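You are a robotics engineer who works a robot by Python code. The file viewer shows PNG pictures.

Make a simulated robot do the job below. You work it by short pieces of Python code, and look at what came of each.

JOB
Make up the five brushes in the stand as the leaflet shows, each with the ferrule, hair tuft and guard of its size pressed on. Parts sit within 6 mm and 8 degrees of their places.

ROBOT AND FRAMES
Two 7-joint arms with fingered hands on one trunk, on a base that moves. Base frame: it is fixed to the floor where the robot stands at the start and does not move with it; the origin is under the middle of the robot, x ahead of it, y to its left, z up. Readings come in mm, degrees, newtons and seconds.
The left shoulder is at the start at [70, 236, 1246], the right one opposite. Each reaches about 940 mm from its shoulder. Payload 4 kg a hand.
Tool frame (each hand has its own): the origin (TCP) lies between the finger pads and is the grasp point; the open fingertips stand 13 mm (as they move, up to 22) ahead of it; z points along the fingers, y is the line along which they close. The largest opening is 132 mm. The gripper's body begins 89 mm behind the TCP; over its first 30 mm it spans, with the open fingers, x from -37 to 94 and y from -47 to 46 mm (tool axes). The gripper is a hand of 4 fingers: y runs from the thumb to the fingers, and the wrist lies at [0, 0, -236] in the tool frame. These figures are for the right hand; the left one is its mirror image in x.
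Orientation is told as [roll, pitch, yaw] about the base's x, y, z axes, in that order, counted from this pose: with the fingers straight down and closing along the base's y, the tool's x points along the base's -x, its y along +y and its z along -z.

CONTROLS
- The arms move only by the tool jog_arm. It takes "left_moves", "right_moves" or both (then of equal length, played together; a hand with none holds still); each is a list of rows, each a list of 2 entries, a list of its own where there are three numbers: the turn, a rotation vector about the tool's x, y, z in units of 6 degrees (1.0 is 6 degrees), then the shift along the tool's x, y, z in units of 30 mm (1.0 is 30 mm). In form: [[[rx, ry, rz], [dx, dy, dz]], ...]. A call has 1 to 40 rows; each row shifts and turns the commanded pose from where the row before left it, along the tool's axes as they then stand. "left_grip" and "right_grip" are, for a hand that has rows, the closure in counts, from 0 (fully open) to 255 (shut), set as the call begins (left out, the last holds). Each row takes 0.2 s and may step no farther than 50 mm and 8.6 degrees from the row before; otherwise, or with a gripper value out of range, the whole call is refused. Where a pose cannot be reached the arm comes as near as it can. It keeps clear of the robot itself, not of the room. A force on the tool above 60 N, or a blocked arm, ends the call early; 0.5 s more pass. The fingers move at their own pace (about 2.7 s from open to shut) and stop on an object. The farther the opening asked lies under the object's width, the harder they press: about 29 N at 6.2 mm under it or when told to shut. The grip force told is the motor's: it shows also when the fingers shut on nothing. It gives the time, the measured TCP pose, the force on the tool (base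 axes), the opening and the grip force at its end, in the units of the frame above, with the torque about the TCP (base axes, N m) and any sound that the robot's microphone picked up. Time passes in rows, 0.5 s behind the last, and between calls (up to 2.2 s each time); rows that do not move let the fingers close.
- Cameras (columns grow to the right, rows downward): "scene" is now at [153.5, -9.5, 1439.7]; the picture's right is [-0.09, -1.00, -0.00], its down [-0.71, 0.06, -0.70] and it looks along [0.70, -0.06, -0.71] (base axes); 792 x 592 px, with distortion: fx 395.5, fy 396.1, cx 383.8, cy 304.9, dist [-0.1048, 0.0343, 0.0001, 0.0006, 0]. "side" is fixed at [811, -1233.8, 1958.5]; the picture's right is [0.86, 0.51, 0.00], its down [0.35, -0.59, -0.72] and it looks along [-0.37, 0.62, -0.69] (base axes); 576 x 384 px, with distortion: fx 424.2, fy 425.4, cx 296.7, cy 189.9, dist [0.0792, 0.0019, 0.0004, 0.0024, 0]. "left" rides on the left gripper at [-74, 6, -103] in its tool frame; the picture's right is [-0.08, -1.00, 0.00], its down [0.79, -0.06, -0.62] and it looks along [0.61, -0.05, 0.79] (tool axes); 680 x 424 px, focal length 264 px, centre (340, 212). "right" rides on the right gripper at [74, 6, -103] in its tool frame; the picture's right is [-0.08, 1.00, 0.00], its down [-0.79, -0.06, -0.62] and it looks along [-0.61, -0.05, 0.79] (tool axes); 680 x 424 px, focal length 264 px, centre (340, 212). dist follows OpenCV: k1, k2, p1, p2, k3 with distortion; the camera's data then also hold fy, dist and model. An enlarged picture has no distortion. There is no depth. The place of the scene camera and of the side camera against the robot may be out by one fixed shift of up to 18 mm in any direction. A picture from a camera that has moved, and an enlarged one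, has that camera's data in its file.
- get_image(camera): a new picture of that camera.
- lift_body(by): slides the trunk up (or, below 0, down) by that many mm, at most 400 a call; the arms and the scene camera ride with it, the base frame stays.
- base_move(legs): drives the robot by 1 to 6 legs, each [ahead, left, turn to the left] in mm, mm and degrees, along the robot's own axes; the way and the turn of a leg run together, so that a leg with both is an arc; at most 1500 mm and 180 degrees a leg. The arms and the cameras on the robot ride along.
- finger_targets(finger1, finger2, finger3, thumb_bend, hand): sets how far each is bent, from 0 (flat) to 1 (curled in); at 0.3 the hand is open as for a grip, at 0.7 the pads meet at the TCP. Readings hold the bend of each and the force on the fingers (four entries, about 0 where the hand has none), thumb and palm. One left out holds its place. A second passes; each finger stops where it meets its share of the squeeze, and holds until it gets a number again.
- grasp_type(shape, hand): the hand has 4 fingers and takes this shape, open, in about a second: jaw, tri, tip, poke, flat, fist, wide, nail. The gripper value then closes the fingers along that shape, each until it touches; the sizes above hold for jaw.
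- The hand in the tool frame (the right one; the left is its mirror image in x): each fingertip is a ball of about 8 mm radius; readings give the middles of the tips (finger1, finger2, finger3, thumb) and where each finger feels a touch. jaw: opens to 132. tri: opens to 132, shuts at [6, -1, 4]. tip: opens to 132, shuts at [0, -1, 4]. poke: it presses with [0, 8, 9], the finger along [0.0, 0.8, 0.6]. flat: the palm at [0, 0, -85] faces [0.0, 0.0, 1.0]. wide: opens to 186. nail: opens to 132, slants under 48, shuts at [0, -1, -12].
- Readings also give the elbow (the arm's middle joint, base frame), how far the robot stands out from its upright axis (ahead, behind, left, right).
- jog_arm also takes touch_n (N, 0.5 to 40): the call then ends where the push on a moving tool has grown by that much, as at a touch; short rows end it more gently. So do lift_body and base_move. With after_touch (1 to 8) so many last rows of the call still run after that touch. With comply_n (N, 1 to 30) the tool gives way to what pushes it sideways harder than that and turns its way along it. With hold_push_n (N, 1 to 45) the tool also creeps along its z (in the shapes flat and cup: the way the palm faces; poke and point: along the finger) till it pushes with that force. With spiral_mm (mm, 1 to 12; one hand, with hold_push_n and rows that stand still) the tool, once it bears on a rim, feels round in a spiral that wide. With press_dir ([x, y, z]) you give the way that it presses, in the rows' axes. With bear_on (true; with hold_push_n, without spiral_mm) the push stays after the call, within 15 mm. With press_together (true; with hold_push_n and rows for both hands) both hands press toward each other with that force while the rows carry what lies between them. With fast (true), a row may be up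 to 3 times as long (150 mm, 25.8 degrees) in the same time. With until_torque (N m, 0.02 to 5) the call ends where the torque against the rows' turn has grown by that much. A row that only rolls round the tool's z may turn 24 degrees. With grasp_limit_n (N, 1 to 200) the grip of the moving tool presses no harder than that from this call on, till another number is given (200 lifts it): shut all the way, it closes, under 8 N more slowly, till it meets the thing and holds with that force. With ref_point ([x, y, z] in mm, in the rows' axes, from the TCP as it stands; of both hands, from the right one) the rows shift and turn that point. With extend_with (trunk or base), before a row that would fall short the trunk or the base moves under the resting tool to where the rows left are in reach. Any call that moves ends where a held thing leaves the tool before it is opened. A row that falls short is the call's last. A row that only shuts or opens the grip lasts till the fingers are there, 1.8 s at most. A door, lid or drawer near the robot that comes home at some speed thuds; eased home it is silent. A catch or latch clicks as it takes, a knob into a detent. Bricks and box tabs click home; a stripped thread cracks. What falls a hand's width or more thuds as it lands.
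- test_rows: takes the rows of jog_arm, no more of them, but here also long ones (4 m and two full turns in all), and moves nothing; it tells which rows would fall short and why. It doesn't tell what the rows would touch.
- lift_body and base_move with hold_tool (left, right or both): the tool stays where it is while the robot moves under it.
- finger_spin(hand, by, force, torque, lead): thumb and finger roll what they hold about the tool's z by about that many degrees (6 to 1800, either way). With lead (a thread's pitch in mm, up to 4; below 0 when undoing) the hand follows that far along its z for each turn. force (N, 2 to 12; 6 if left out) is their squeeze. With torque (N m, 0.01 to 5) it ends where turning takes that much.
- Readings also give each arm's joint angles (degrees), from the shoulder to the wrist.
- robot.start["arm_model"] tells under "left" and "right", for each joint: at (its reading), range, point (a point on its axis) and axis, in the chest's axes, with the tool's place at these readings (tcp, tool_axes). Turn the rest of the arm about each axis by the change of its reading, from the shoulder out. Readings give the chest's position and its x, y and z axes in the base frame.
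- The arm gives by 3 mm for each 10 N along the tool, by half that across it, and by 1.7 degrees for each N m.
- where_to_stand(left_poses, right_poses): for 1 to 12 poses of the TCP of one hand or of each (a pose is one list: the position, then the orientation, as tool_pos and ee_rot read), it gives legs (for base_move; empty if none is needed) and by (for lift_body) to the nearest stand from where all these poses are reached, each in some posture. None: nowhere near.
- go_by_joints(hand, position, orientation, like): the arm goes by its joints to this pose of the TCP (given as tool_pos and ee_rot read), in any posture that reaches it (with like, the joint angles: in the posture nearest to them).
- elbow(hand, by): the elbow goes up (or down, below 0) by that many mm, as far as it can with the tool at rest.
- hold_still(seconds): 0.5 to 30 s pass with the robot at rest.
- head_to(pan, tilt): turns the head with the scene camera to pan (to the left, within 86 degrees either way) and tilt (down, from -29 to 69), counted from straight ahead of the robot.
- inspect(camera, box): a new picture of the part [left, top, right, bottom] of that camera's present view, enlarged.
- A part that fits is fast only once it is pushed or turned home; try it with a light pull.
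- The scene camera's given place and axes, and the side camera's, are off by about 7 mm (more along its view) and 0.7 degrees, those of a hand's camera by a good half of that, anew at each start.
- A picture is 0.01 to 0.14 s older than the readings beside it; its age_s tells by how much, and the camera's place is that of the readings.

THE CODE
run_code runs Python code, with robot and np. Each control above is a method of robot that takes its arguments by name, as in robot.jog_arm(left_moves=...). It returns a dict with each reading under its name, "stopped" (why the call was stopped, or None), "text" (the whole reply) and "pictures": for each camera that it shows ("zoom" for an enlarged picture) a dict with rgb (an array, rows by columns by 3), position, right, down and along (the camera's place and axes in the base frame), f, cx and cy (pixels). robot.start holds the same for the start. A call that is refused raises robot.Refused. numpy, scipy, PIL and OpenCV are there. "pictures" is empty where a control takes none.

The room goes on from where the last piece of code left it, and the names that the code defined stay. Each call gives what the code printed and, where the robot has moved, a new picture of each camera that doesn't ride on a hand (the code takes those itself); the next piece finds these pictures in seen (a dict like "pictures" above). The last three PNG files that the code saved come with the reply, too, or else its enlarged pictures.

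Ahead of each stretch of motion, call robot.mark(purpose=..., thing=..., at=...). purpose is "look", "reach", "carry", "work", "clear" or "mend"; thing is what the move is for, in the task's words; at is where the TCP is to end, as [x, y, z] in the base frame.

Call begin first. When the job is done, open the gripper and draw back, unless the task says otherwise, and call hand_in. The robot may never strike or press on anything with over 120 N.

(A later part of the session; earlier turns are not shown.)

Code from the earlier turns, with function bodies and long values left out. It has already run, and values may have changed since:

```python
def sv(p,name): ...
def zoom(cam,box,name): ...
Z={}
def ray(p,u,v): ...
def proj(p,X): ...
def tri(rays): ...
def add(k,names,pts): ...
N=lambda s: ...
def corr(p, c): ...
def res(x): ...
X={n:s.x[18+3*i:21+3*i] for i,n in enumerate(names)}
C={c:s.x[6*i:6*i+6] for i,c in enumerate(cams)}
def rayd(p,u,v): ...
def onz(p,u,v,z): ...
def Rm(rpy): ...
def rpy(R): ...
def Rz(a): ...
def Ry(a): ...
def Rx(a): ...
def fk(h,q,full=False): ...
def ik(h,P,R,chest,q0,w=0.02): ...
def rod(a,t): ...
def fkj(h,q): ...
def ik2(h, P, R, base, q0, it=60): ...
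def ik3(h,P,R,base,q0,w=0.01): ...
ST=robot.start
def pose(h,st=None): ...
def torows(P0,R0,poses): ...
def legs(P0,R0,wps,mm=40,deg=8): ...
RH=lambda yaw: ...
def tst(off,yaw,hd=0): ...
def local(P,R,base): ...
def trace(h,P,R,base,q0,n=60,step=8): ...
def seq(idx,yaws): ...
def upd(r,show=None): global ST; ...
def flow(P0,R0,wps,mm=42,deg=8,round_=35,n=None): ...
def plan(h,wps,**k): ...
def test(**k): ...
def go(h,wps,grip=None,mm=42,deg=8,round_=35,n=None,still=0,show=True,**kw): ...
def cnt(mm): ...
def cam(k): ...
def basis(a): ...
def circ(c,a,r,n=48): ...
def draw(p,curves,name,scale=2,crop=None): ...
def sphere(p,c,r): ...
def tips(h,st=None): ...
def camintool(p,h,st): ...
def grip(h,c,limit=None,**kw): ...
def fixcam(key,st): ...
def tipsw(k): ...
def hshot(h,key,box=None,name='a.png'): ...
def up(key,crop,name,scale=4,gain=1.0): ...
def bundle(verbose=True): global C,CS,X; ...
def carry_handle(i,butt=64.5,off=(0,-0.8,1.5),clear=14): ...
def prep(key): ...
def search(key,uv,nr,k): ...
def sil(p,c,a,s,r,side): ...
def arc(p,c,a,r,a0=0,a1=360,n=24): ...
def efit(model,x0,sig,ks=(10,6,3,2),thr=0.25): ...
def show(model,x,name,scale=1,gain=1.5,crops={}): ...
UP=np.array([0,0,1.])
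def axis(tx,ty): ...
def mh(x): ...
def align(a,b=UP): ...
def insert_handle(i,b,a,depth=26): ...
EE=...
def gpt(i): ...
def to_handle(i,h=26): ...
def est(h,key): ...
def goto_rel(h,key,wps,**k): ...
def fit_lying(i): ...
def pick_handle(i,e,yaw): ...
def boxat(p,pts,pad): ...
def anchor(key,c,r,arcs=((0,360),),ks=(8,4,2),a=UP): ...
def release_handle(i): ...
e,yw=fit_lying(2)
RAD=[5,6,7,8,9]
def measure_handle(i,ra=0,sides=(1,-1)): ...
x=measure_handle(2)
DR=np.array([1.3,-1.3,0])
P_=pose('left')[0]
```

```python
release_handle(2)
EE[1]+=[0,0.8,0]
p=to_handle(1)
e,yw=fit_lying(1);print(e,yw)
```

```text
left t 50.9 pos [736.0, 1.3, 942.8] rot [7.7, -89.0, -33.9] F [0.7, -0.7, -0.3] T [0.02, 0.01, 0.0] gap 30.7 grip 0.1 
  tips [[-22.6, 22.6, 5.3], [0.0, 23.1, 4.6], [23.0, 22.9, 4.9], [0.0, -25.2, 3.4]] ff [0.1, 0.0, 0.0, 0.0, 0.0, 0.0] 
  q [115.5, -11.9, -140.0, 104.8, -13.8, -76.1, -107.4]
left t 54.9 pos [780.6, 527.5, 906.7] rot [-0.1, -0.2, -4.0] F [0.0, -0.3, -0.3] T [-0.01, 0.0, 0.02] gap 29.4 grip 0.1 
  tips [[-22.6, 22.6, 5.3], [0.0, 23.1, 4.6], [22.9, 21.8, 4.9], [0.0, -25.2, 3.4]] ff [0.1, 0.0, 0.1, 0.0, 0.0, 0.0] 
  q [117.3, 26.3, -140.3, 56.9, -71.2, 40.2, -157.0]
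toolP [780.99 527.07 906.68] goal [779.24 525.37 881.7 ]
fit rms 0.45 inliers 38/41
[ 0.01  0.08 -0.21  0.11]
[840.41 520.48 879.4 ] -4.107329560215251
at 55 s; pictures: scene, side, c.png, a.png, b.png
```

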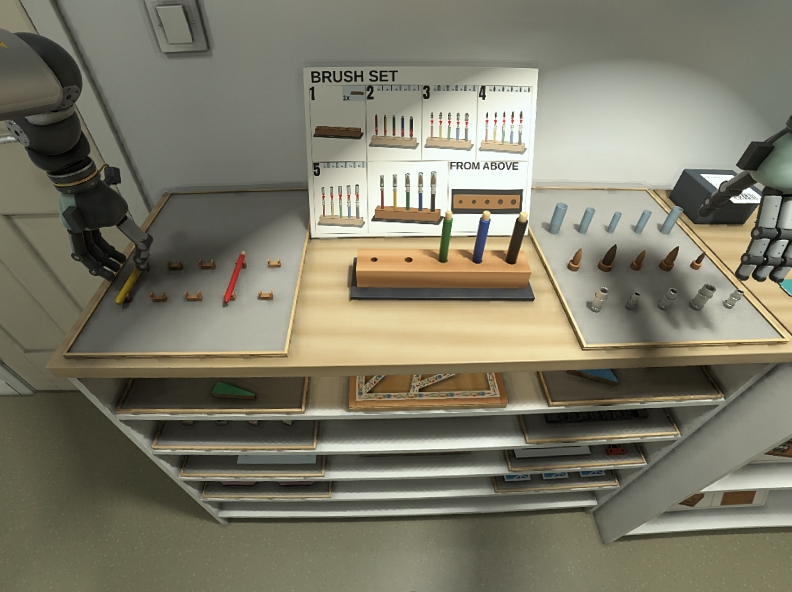

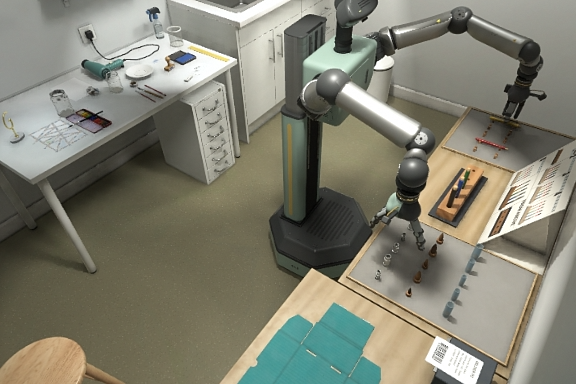

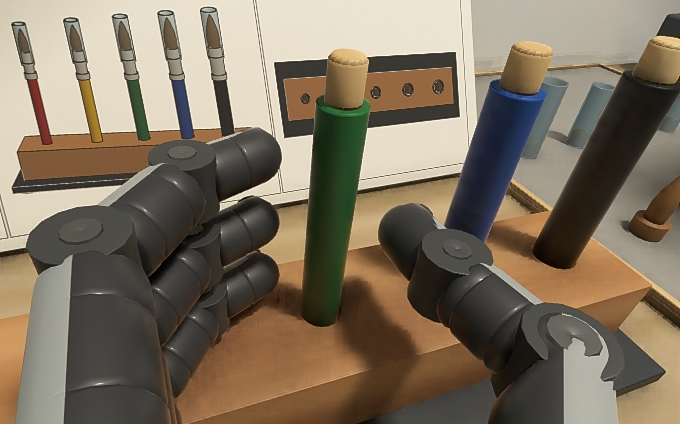

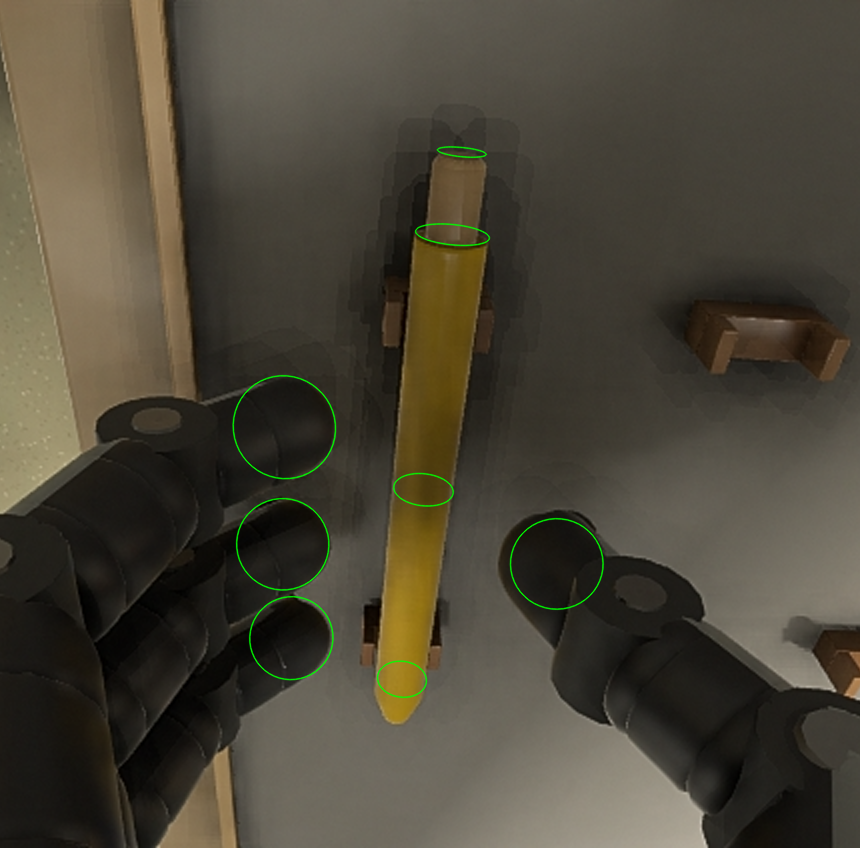

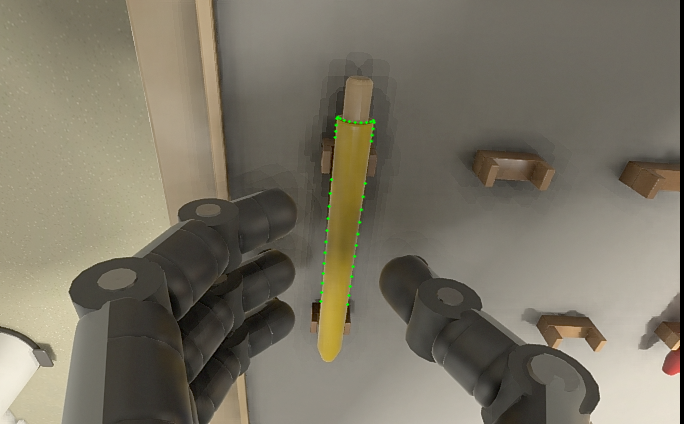

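```python
pick_handle(1,e+[0.5,0,-0.7],yw)
t_=np.array(ST['left_touch'],float)
if ST['left_finger_force']>14 and t_[:,2].max()<7:
    r=carry_handle(1,off=(0,0,2));x=measure_handle(1,ra=1)
```

```text
left t 55.9 pos [778.2, 524.4, 880.9] rot [0.0, -0.2, -4.0] F [-0.1, 0.0, -0.1] T [-0.01, -0.01, 0.05] gap 29.4 grip 0.0 
  tips [[-22.6, 22.6, 5.3], [0.0, 23.1, 4.6], [22.9, 21.8, 4.9], [0.0, -25.2, 3.4]] ff [0.0, 0.0, 0.0, 0.0, 0.0, 0.1] 
  q [115.4, 27.7, -138.8, 59.1, -69.1, 37.2, -154.8]
left t 57.6 pos [778.2, 524.7, 881.3] rot [0.0, -0.2, -4.0] F [0.6, -0.6, 0.4] T [-0.02, 0.0, -0.01] gap 6.1 grip 15.9 
  tips [[-23.0, 8.0, 3.3], [-0.2, 9.6, 3.9], [22.2, 7.9, 4.1], [0.5, -9.2, 2.5]] ff [0.3, 0.1, 0.2, 0.0, 0.1, 0.1] 
  q [115.4, 27.7, -138.8, 59.1, -69.1, 37.3, -154.8]
[[-29.2, 7.9, 1.2], None, None, None]
Traceback (most recent call last):
  File "code50", line 3, in <module>
    t_=np.array(ST['left_touch'],float)
ValueError: setting an array element with a sequence. The requested array has an inhomogeneous shape after 1 dimensions. The detected shape was (4,) + inhomogeneous part.
at 58 s; pictures: scene, side, a.png
```

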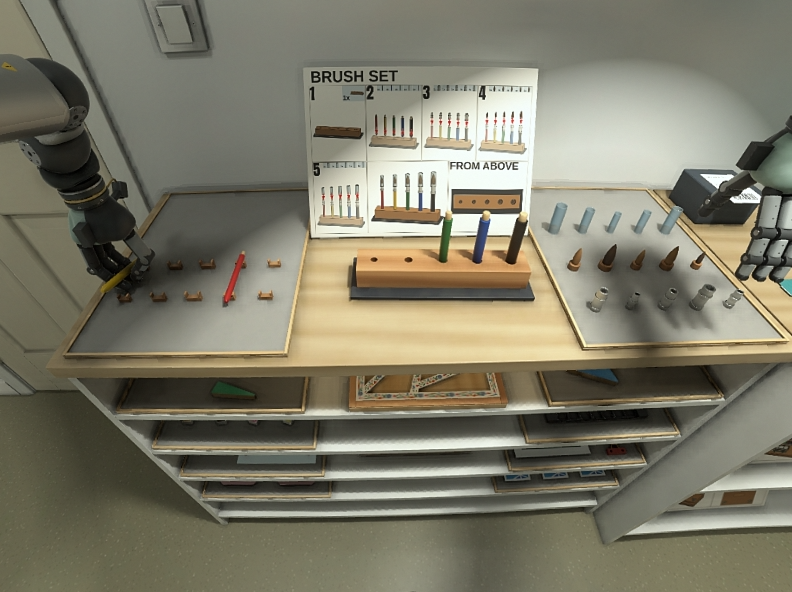

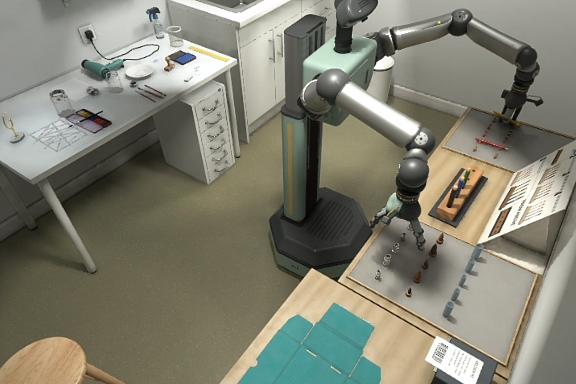

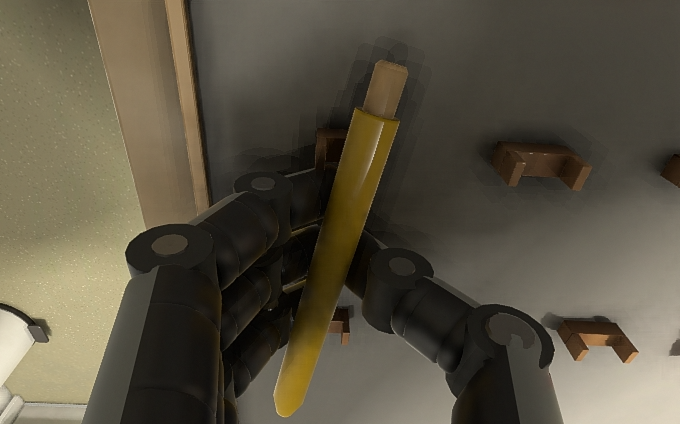

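```python
r=robot.get_image(camera='left')
hshot('left','ly1_a',[200,40,500,360],'a.png');up('ly1_a',[130,0,560,424],'a.png',2,1.8)
Z['sy1']=zoom('scene',[70,220,200,320],'b.png');up('sy1',[0,0,792,588],'b.png',1,1.6)
Z['dy1']=zoom('side',[465,90,555,150],'c.png');up('dy1',[0,0,576,384],'c.png',2,1.6)
print(ST['text'])
```

```text
t: 57.6
left_tool_pos: [778.2, 524.7, 881.3]
left_ee_rot: [0.0, -0.2, -4.0]
left_contact_force: [0.6, -0.6, 0.4]
left_mean force: [-0.06, -0.01, -0.26]
left_ft_torque: [-0.02, 0.0, -0.01]
left_finger_gap: 6.1
left_finger_force: 15.9
left_shape: jaw
left_bend: [0.7, 0.7, 0.7, 0.68]
left_finger forces: [0.3, 0.1, 0.2, 0.0, 0.1, 0.1]
left_fingertips: [[-23.0, 8.0, 3.3], [-0.2, 9.6, 3.9], [22.2, 7.9, 4.1], [0.5, -9.2, 2.5]]
left_touch: [[-29.2, 7.9, 1.2], -, -, -]
left_joint angles: [115.4, 27.7, -138.8, 59.1, -69.1, 37.3, -154.8]
left_elbow: [481.3, 537.6, 1240.6]
right_tool_pos: [640.2, -397.2, 1002.3]
right_ee_rot: [0.1, -0.1, 79.8]
right_contact_force: [0.8, -0.2, -0.3]
right_mean force: [0.01, -0.07, -0.06]
right_ft_torque: [0.02, 0.03, 0.0]
right_finger_gap: 131.8
right_finger_force: 0.1
right_shape: jaw
right_bend: [0.3, 0.3, 0.3, 0.3]
right_finger forces: [0.1, 0.0, 0.1, 0.1, 0.0, 0.0]
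right_fingertips: [[22.3, 73.1, 5.1], [0.0, 73.7, 4.8], [-22.5, 73.6, 5.0], [1.0, -75.2, 4.6]]
right_joint angles: [-32.1, 141.4, 6.3, 73.5, -65.4, 50.2, -66.5]
right_elbow: [347.9, -288.8, 1339.9]
left joints allow a turn about the tool's z of: [20.0, -330.0]
trunk travel left (down, up): [-605.0, 335.0]
robot x, y, heading: [110.4, 161.9, -0.7]
stands out: [767.0, 288.0, 458.0, 654.0]
chest position: [114.4, 160.2, 1126.8]
chest axes: [[1.0, -0.0065, -0.004], [0.0065, 1.0, 0.0006], [0.004, -0.0006, 1.0]]
head pan, tilt: [-5.1, 45.4]
at 58 s; pictures: a.png, b.png, c.png
```

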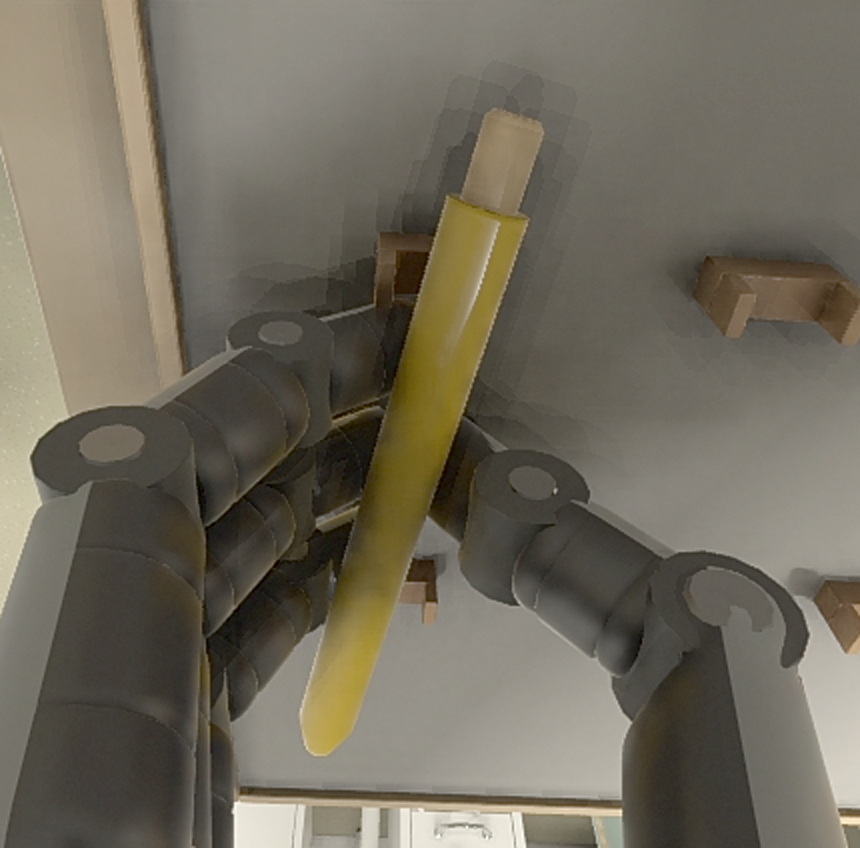

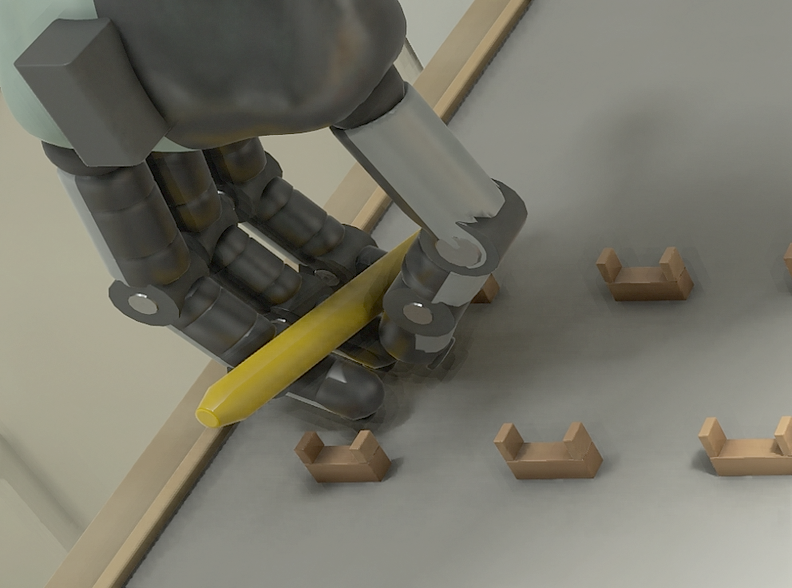

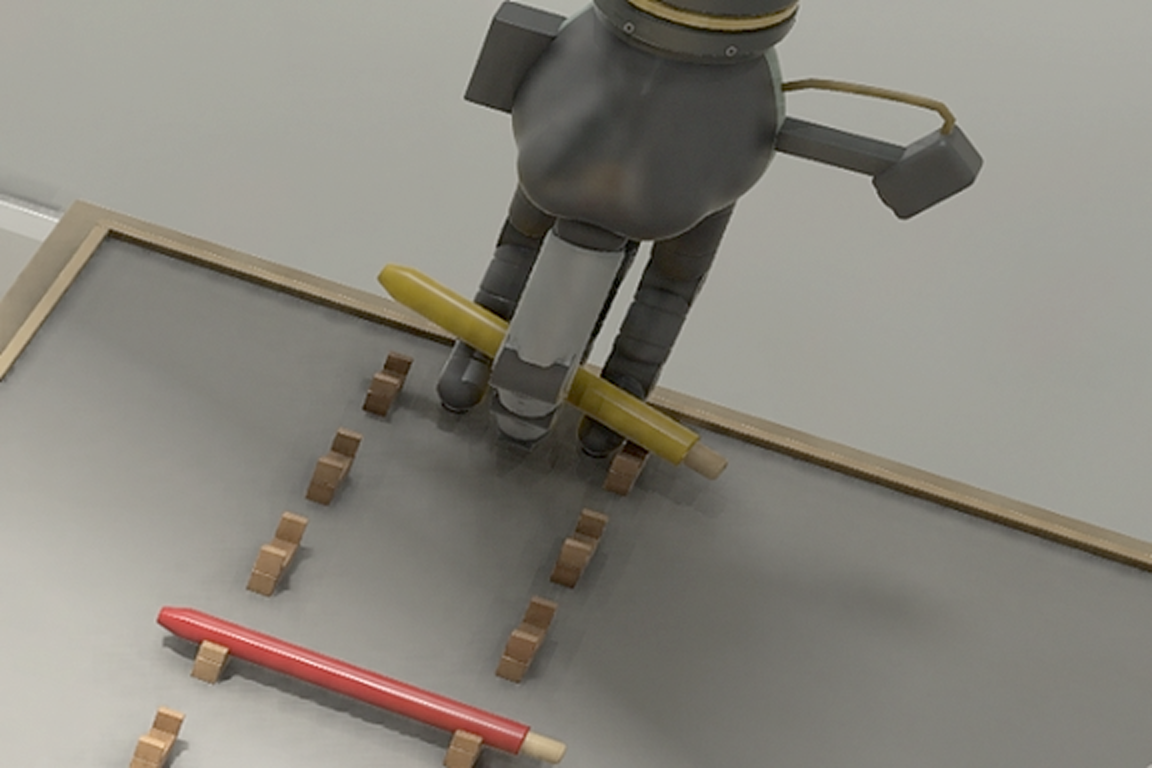

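```python
cl,cs,cd=cam('ly1_a'),cam('sy1'),cam('dy1')
E_=tri([ray(cl,130+515/2,118/2),ray(cd,725/2,467/2)]);B_=tri([ray(cs,207,417),ray(cd,381/2,277/2),ray(cl,130+321/2,745/2)])
print(E_,B_)
def my(x):
    e=x[:3];a=Rz(x[3])@Ry(x[4])@[-1,0,0]
    return [('ly1_a',cl,sil(cl,e,a,np.linspace(14,112,20),6,sd)) for sd in(1,-1)]+[('ly1_a',cl,arc(cl,e+12*a,a,6,-70,70,9))]+[('dy1',cd,sil(cd,e,a,np.concatenate([np.linspace(14,45,6),np.linspace(90,112,5)]),6,sd)) for sd in(1,-1)]
d=E_[0]-B_[0]
x=efit(my,[*E_[0],np.degrees(np.arctan2(d[1],d[0])),np.degrees(np.arcsin(-d[2]/np.linalg.norm(d)))],[3,3,3,3,3]);print(x);show(my,x,'a.png')
P,R=est('left','ly1_a');a=Rz(x[3])@Ry(x[4])@[-1,0,0]
for s_ in(0,23,62,104,126):print(s_,R.T@(x[:3]+a*s_-P))
print('rest line',R.T@(e-P))
```

```text
(array([840.8 , 513.25, 885.91]), [0.8, 0.8]) (array([719.65, 543.65, 902.95]), [0.3, 1.7, 1.6])
fit rms 0.72 inliers 57/71
[840.68 512.91 885.96 -14.28   5.41]
0 [-62.61  -7.59  -4.74]
23 [-40.09  -3.49  -7.02]
62 [ -1.92   3.48 -10.87]
104 [ 39.2   10.98 -15.03]
126 [ 60.74  14.91 -17.2 ]
rest line [-61.78  -0.06   1.81]
at 58 s; pictures: a.png
```

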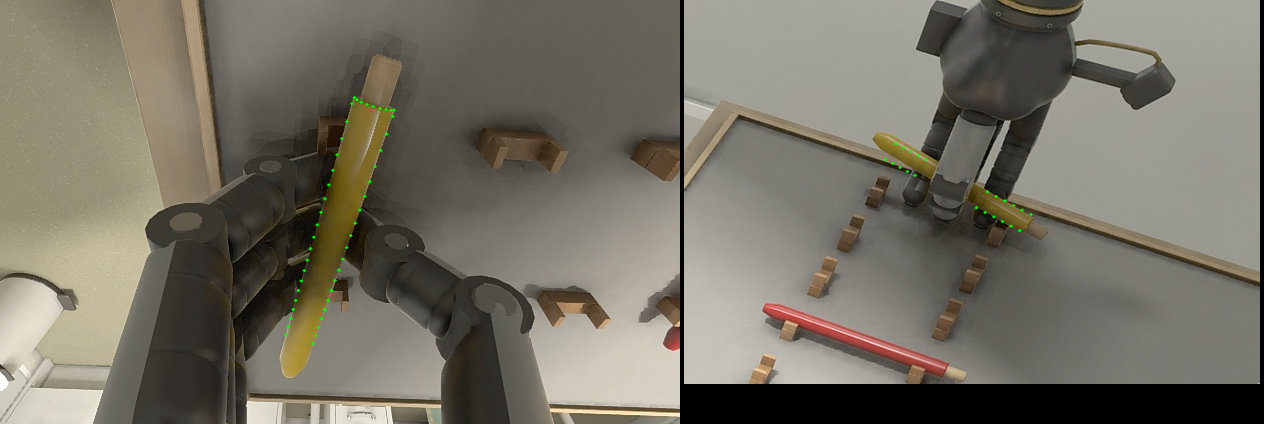

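```python
robot.mark(purpose='mend',thing='yellow handle',at=[778,524.7,881.3])
r=grip('left',cnt(24))
hshot('left','ly2_a',[200,40,500,360],'a.png');up('ly2_a',[130,0,560,424],'a.png',2,1.8)
Z['sy2']=zoom('scene',[70,220,200,320],'b.png');up('sy2',[0,0,792,588],'b.png',1,1.6)
```

```text
left t 58.6 pos [778.3, 524.7, 881.3] rot [0.0, -0.2, -4.0] F [-0.2, 1.1, -0.9] T [0.01, 0.01, 0.0] gap 24.3 grip 0.0 
  tips [[-23.3, 20.1, 4.3], [0.3, 18.2, 4.4], [23.4, 18.8, 4.2], [0.1, -20.7, 2.7]] ff [0.0, 0.1, 0.0, 0.1, 0.0, 0.1] 
  q [115.4, 27.7, -138.8, 59.0, -69.1, 37.3, -154.8]
at 59 s; pictures: scene, side, a.png, b.png
```

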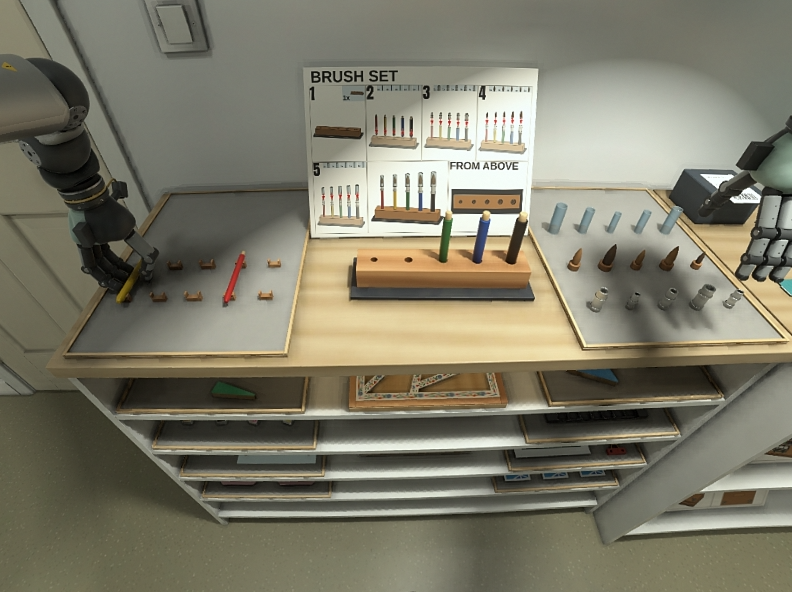

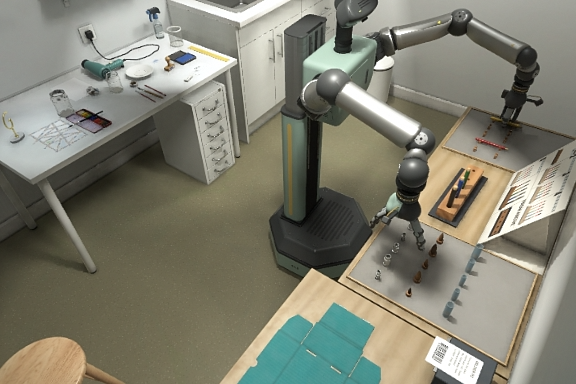

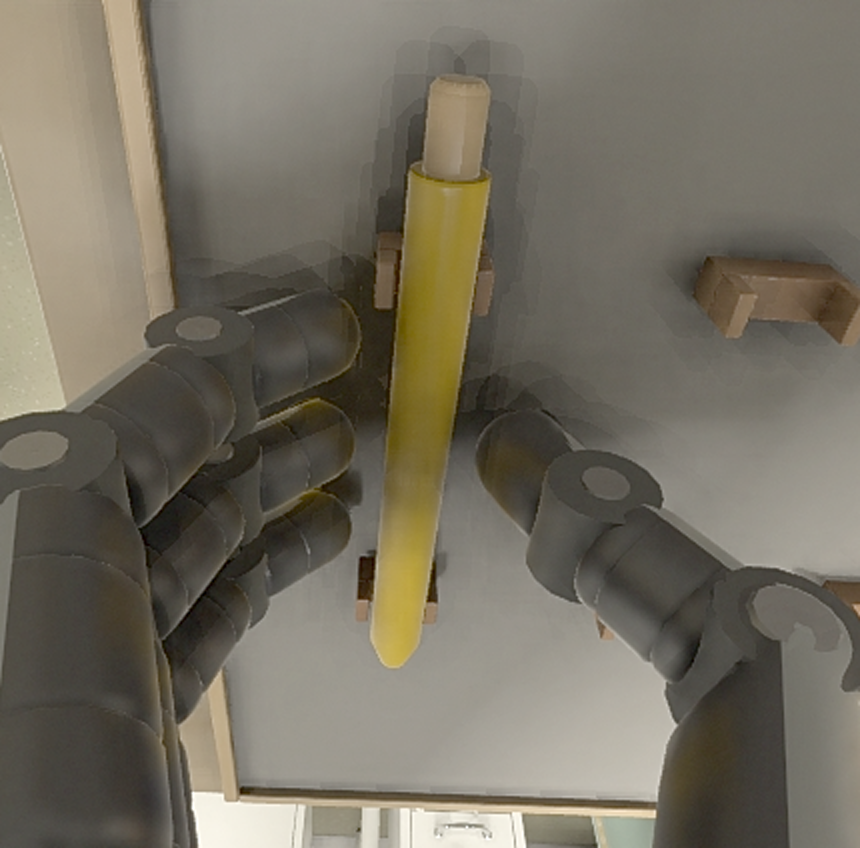

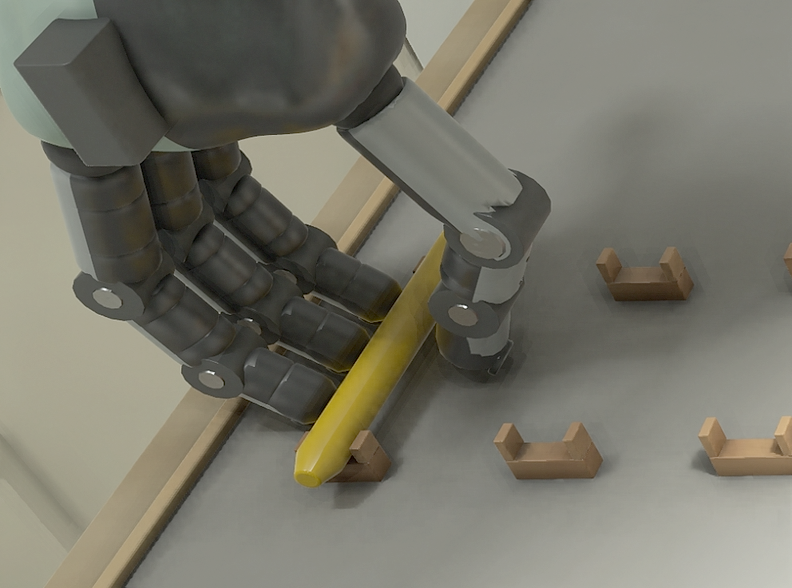

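```python
def fit_inhand(key,r,x0=(-62,0,2),name='a.png',rng=((14,34),(92,114))):
    p=corr(Z[key],C['l']);P,R=est('left',key)
    def m(x):
        e=P+R@x[:3];a=R@Rz(x[3])@Ry(x[4])@[1,0,0]
        s=np.concatenate([np.linspace(a_,b_,10) for a_,b_ in rng])
        return [(key,p,sil(p,e,a,s,r,sd)) for sd in(1,-1)]+[(key,p,arc(p,e+12*a,a,r,-80,80,11)),(key,p,arc(p,e+126.5*a,a,r*.56,-60,60,7))]
    x=efit(m,[*x0,0,0],[3,2,3,1,.3],ks=(6,4,2),thr=.15);show(m,x,name);print(key,x);return x
fit_inhand('l6_a',9,(-61,0,2));fit_inhand('l7_a',9,(-61,0,2));fit_inhand('lg3_a',8,(-62,0,3),'b.png');fit_inhand('lg2_a',7,(-60,0,2),'c.png');xy=fit_inhand('ly2_a',6,(-65,0,2))
# the far rest's near face, from the empty rests
p=corr(Z['ly2_a'],C['l']);P,R=est('left','ly2_a')
for z in(-1,1,3):print(z,R.T@(onz(p,130+385/2,309/2,P[2]-z)-P),R.T@(onz(p,130+363/2,600/2,P[2]-z)-P))
```

```text
fit rms 0.63 inliers 48/58
l6_a [-61.25  -0.97   3.19   0.07   0.62]
fit rms 0.70 inliers 48/58
l7_a [-61.3   -1.     2.54  -0.06   0.53]
fit rms 0.64 inliers 50/58
lg3_a [-63.26   0.36  -0.6   -0.    -0.65]
fit rms 0.56 inliers 53/58
lg2_a [-61.47  -0.55   0.57   0.14   0.22]
fit rms 0.36 inliers 56/58
ly2_a [-65.08  -0.19   0.66   0.07   0.02]
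-1 [-31.61   7.85  -0.85] [39.1   8.16 -1.18]
1 [-30.63   7.8    1.14] [41.46  8.12  0.81]
3 [-29.64   7.76   3.14] [43.82  8.08  2.79]
at 59 s; pictures: b.png, c.png, a.png
```

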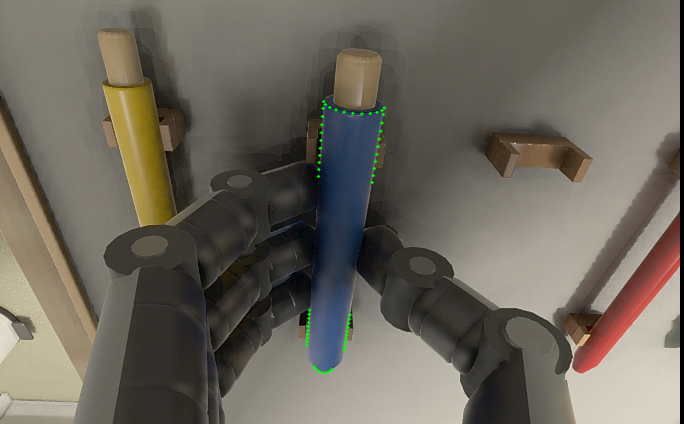

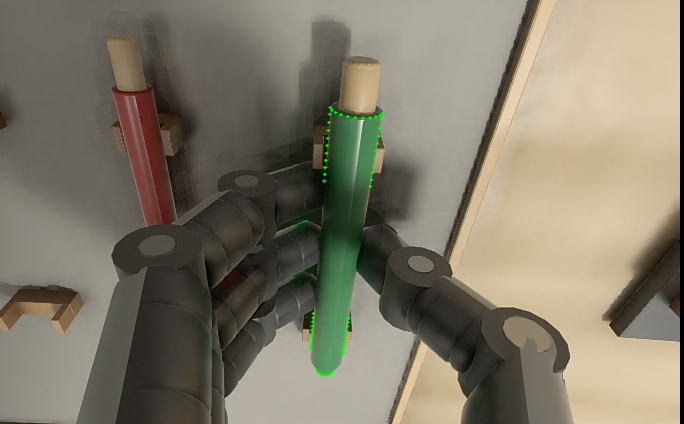

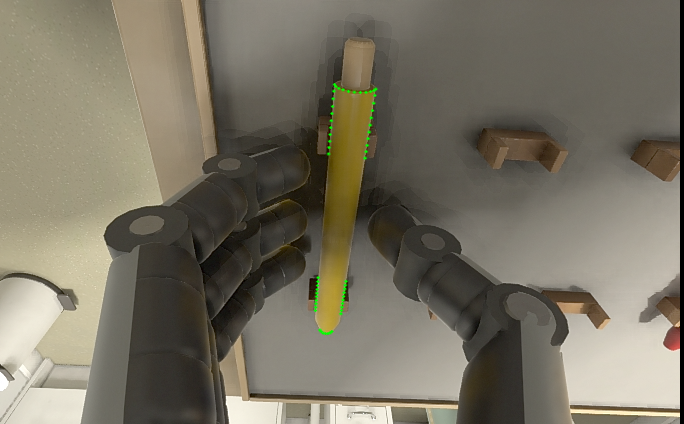

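```python
robot.mark(purpose='mend',thing='yellow handle',at=[776.6,524.8,884.0])
r=upd(robot.jog_arm(left_moves=[[[0,0,0],[1.7/30,0,-2.7/30]]]),['left'])
hshot('left','ly3_a',[200,40,500,360],'a.png');xy=fit_inhand('ly3_a',6,(-66.5,0,3))
```

```text
left t 59.2 pos [778.3, 524.4, 883.0] rot [0.0, -0.3, -4.0] F [0.2, 0.7, 0.6] T [0.04, 0.0, 0.05] gap 24.8 grip 0.0 
  tips [[-23.3, 20.1, 4.3], [0.1, 19.7, 4.6], [23.4, 18.8, 4.2], [0.5, -22.5, 2.8]] ff [0.1, 0.0, 0.1, 0.0, 0.0, 0.1] 
  q [115.7, 27.8, -138.8, 59.4, -69.3, 37.2, -154.8]
fit rms 0.31 inliers 55/58
ly3_a [-66.72   0.38   2.55   0.11   0.07]
at 59 s; pictures: scene, side, a.png
```

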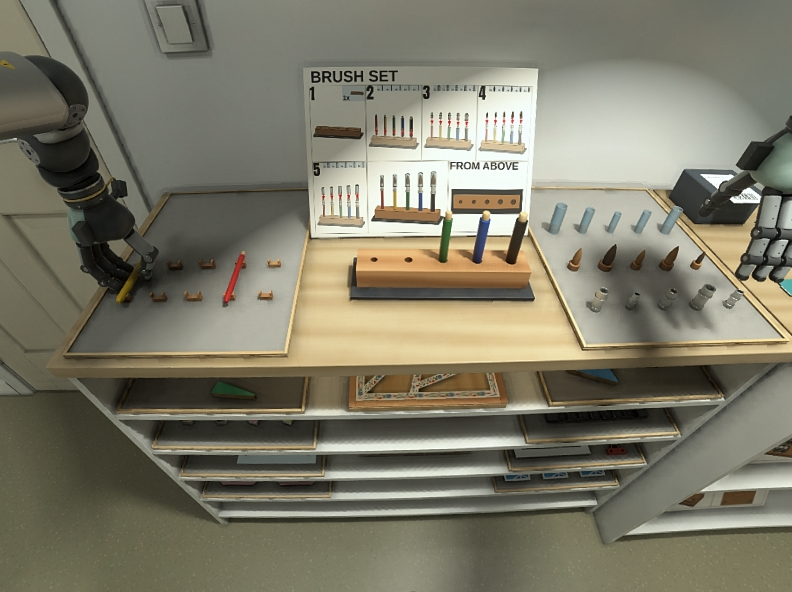

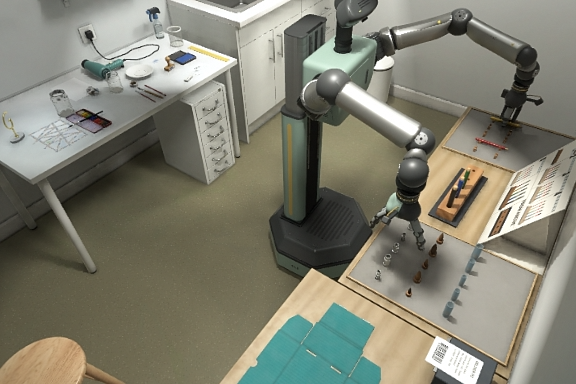

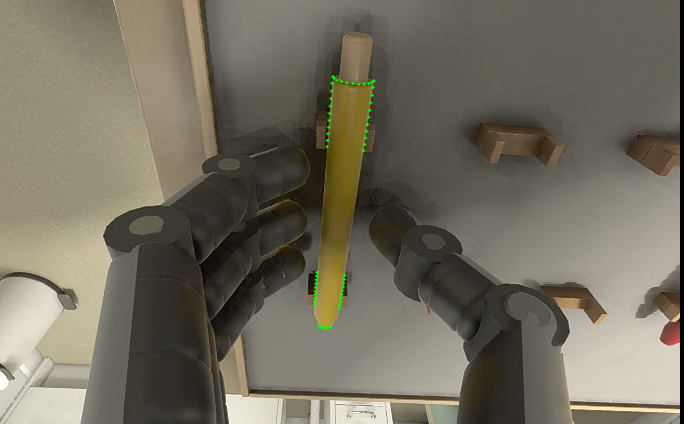

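```python
r=grip('left',255,10);print(r.get('left_touch'))
hshot('left','ly4_a',[200,40,500,360],'a.png');xy=fit_inhand('ly4_a',6,(-66.5,0,3))
```

```text
left t 60.5 pos [778.1, 525.7, 884.3] rot [0.0, -0.2, -4.0] F [0.1, 1.7, 0.4] T [0.02, -0.03, 0.02] gap 10.0 grip 9.8 
  tips [[-23.0, 11.5, 6.2], [-0.2, 11.9, 5.3], [23.1, 13.0, 5.7], [0.1, -14.5, 2.9]] ff [2.2, 2.1, 1.2, 0.1, 4.0, 0.0] 
  q [115.7, 27.8, -138.8, 59.3, -69.3, 37.2, -154.8]
[[-22.9, 5.0, 4.6], [-0.4, 5.1, 4.0], [23.5, 4.7, 4.4], [0.3, -7.0, 4.0]]
fit rms 0.41 inliers 56/58
ly4_a [-65.99  -0.49   2.38   0.09   0.03]
at 60 s; pictures: scene, side, a.png
```

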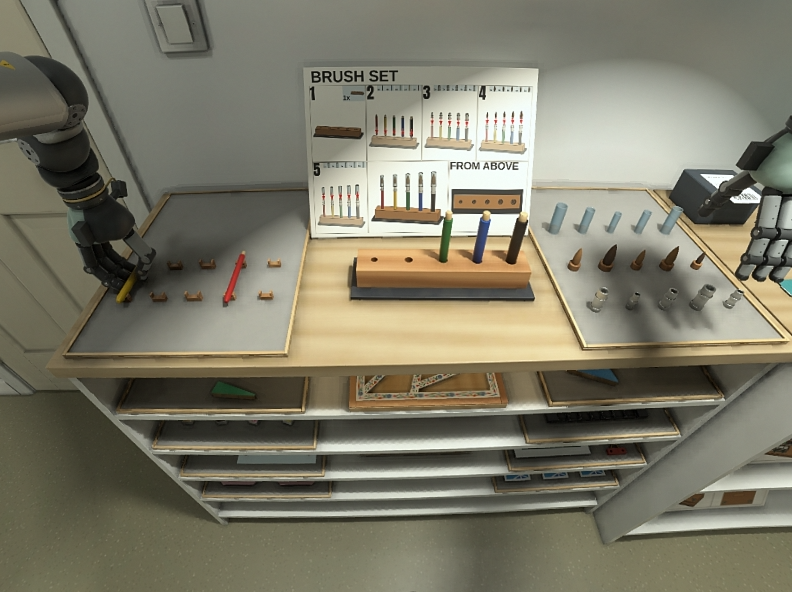

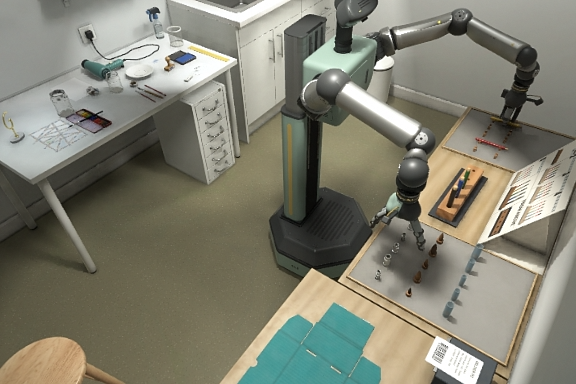

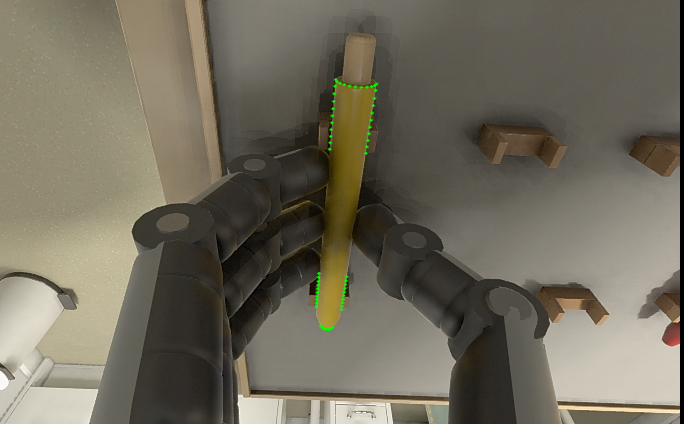

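```python
def measure_handle(i,xy):
    H=X['H%d'%i];kl='lh%d_b'%i;kr='rh%d_b'%i
    hshot('left',kl,[230,60,480,330],'a.png')
    pr=hshot('right','rh%d'%i,None,'a.png');hshot('right',kr,boxat(pr,[X['H2'],H,H+[0,0,60]],22),'b.png')
    cl=anchor(kl,H,RAD[i]+.3,((-110,110),));cr=cam(kr)
    P,R=est('left',kl);dP=cl['position']-cam(kl)['position'];b0=P+dP+R@[126.5+xy[0],xy[1],xy[2]]
    def m(x):
        b=x[:3];a=axis(*x[3:5]);r=x[5];M=[]
        for sd in(1,-1):
            M+=[(kl,cl,sil(cl,b,a,np.linspace(12,26,8),r,sd)),(kl,cl,sil(cl,b,a,np.linspace(96,112,8),r,sd))]
        M+=[(kl,cl,arc(cl,b+a*114.5,a,r,-70,70,9)),(kl,cl,arc(cl,b,a,r*.56,-60,60,7))]
        return M
    x=efit(m,[*b0,0,0,RAD[i]],[1,1,1,.5,.5,.05],ks=(7,5,3,2))
    show(lambda x:m(x)+[(kl,cl,arc(cl,H,UP,RAD[i]+.3)),(kr,cr,arc(cr,H,UP,RAD[i]+.3))]+[(kr,cr,sil(cr,x[:3],axis(*x[3:5]),np.linspace(12,44,10),x[5],sd)) for sd in(1,-1)],x,'a.png')
    print('offset',x[:3]-H,'tilt',x[3:5],'r',x[5],'guess',b0-H);return x
r=carry_handle(1,butt=60.5,off=(0,-.5,2.4),clear=12);print(r.get('left_touch'));x=measure_handle(1,xy)
```

```text
left t 64.1 pos [741.0, 54.7, 976.8] rot [-42.9, -89.7, 22.6] F [-1.4, -0.4, 0.2] T [0.04, 0.0, 0.03] gap 8.1 grip 10.2 
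  tips [[-22.9, 10.7, 6.9], [-0.2, 11.0, 4.2], [23.1, 13.0, 5.7], [-0.2, -12.9, 3.1]] ff [2.9, 3.3, 2.7, 0.0, 9.1, 0.0] 
  q [114.7, -0.5, -132.9, 111.7, -21.0, -80.2, -110.7]
[[-23.2, 5.7, 5.0], [-0.1, 5.0, 5.2], [23.3, 5.7, 3.6], [-0.1, -6.5, 3.8]]
fit rms 0.14 inliers 20/20
lh1_b anchor [-0.24  0.05  6.18]
fit rms 0.40 inliers 44/48
offset [-3.07  0.21 12.53] tilt [ 0.19 -0.97] r 5.601146566530046 guess [-1.67 -1.87 11.24]
at 64 s; pictures: scene, side, b.png, a.png
```

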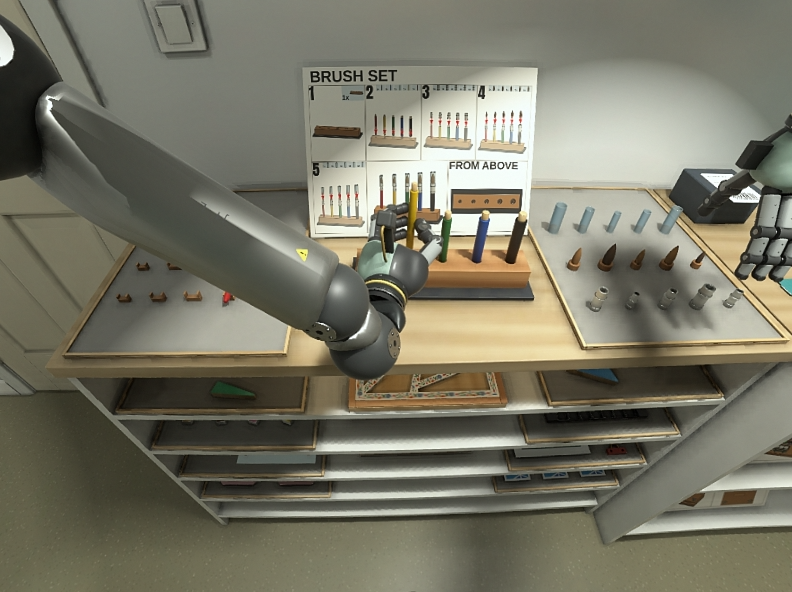

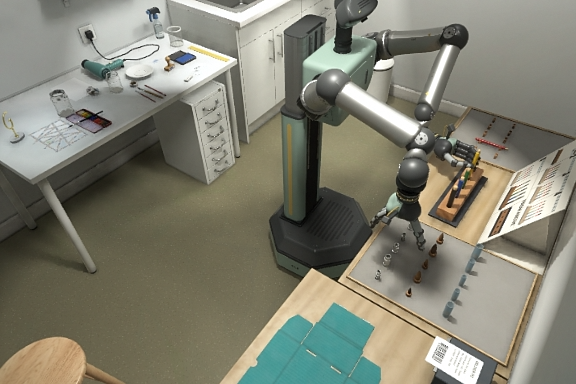

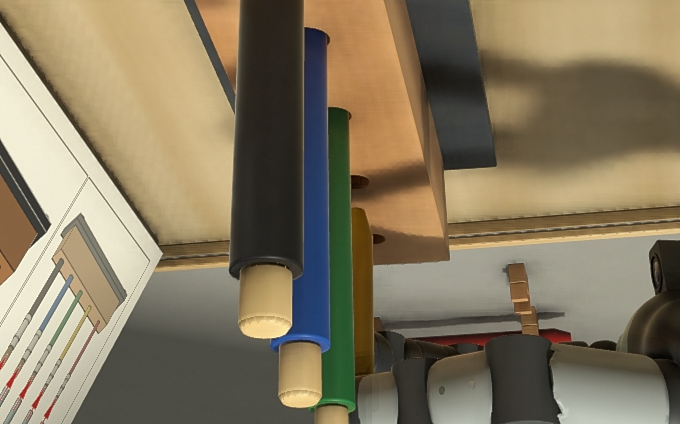

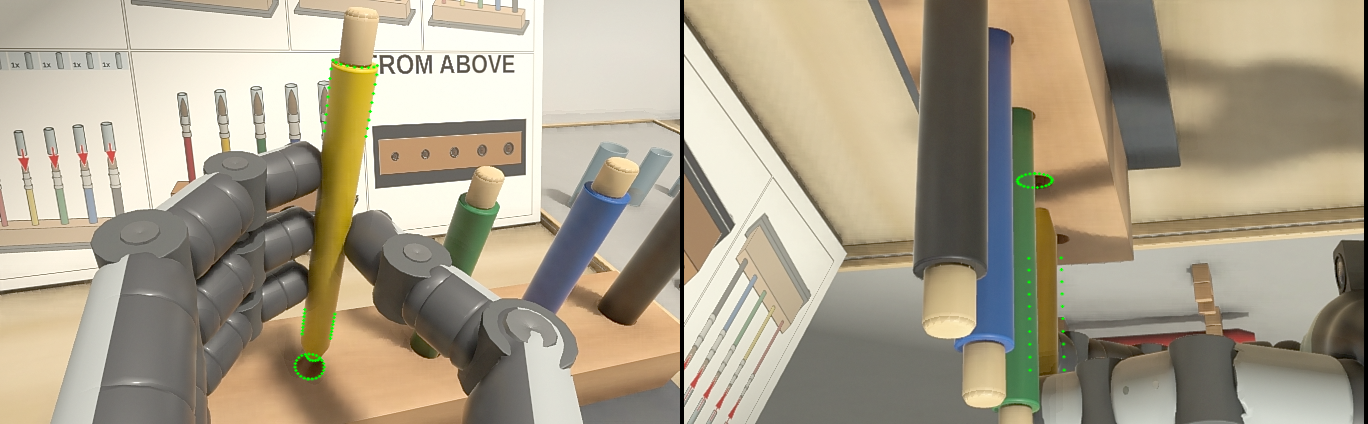

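```python
def refit_handle(i,xy):
    H=X['H%d'%i];kl='lh%d_b'%i;kr='rh%d_b'%i
    cl=anchor(kl,H,RAD[i]+.3,((-110,110),));cr=cam(kr)
    u=[proj(cr,sil(cr,H,UP,np.array([20.]),6,sd))[0,0] for sd in(1,-1)];sr=(1,-1)[int(np.argmax(u))]
    P,R=est('left',kl);dP=cl['position']-cam(kl)['position'];b0=P+dP+R@[126.5+xy[0],xy[1],xy[2]]
    def m(x):
        b=x[:3];a=axis(*x[3:5]);r=RAD[i];M=[];c2=dict(cr);c2['position']=cr['position']+cr['right']*x[5]+cr['down']*x[6]
        for sd in(1,-1):
            M+=[(kl,cl,sil(cl,b,a,np.linspace(12,26,8),r,sd)),(kl,cl,sil(cl,b,a,np.linspace(96,112,8),r,sd))]
        M+=[(kl,cl,arc(cl,b+a*114.5,a,r,-70,70,9)),(kr,c2,sil(c2,b,a,np.linspace(12,44,14),r,sr)),(kr,c2,arc(c2,H,UP,r+.3,sr*20,sr*160,12))]
        return M
    x=efit(m,[*b0,0,0,0,0],[2,2,2,1,1,1,1],ks=(7,5,3,2));show(m,x,'a.png')
    print('offset',x[:3]-H,'tilt',x[3:5],x[5:],'guess',b0-H);return x
x=refit_handle(1,xy)
```

```text
fit rms 0.14 inliers 20/20
lh1_b anchor [-0.24  0.05  6.18]
fit rms 0.69 inliers 56/67
offset [-0.66 -1.04 11.99] tilt [ 0.13 -0.78] [-0.37 -0.58] guess [-1.67 -1.87 11.24]
at 64 s; pictures: a.png
```

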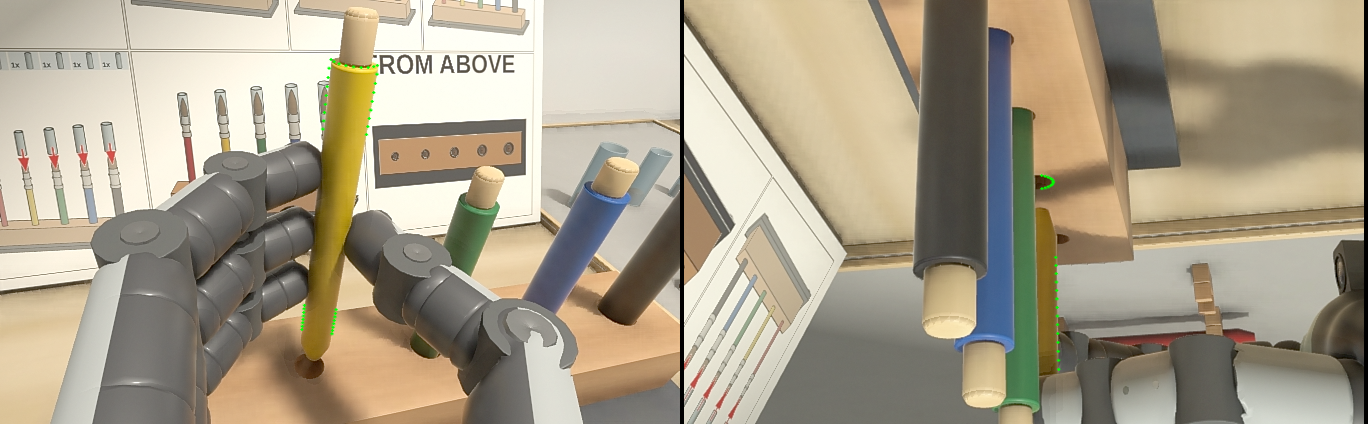

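```python
P_=pose('left')[0]
r=insert_handle(1,x[:3]+[0.8,-1.0,0],axis(*x[3:5]),23);print('moved',pose('left')[0]-P_,'wanted',(X['H1']-x[:3])[:2])
hshot('left','lt_b',[230,70,480,330],'a.png')
```

```text
left t 66.1 pos [741.9, 57.0, 941.7] rot [-115.5, -89.4, 95.2] F [-1.0, -0.5, 0.4] T [-0.05, 0.03, -0.01] gap 7.9 grip 10.1 
  tips [[-22.9, 9.6, 4.9], [-0.2, 11.0, 4.2], [23.1, 13.0, 5.7], [-0.2, -14.2, 3.4]] ff [3.4, 3.2, 2.1, 0.1, 9.3, 0.0] 
  q [113.0, -5.3, -138.8, 109.0, -18.3, -82.4, -106.7]
moved [  0.9   2.3 -35.1] wanted [0.66 1.04]
at 66 s; pictures: scene, side, a.png
```

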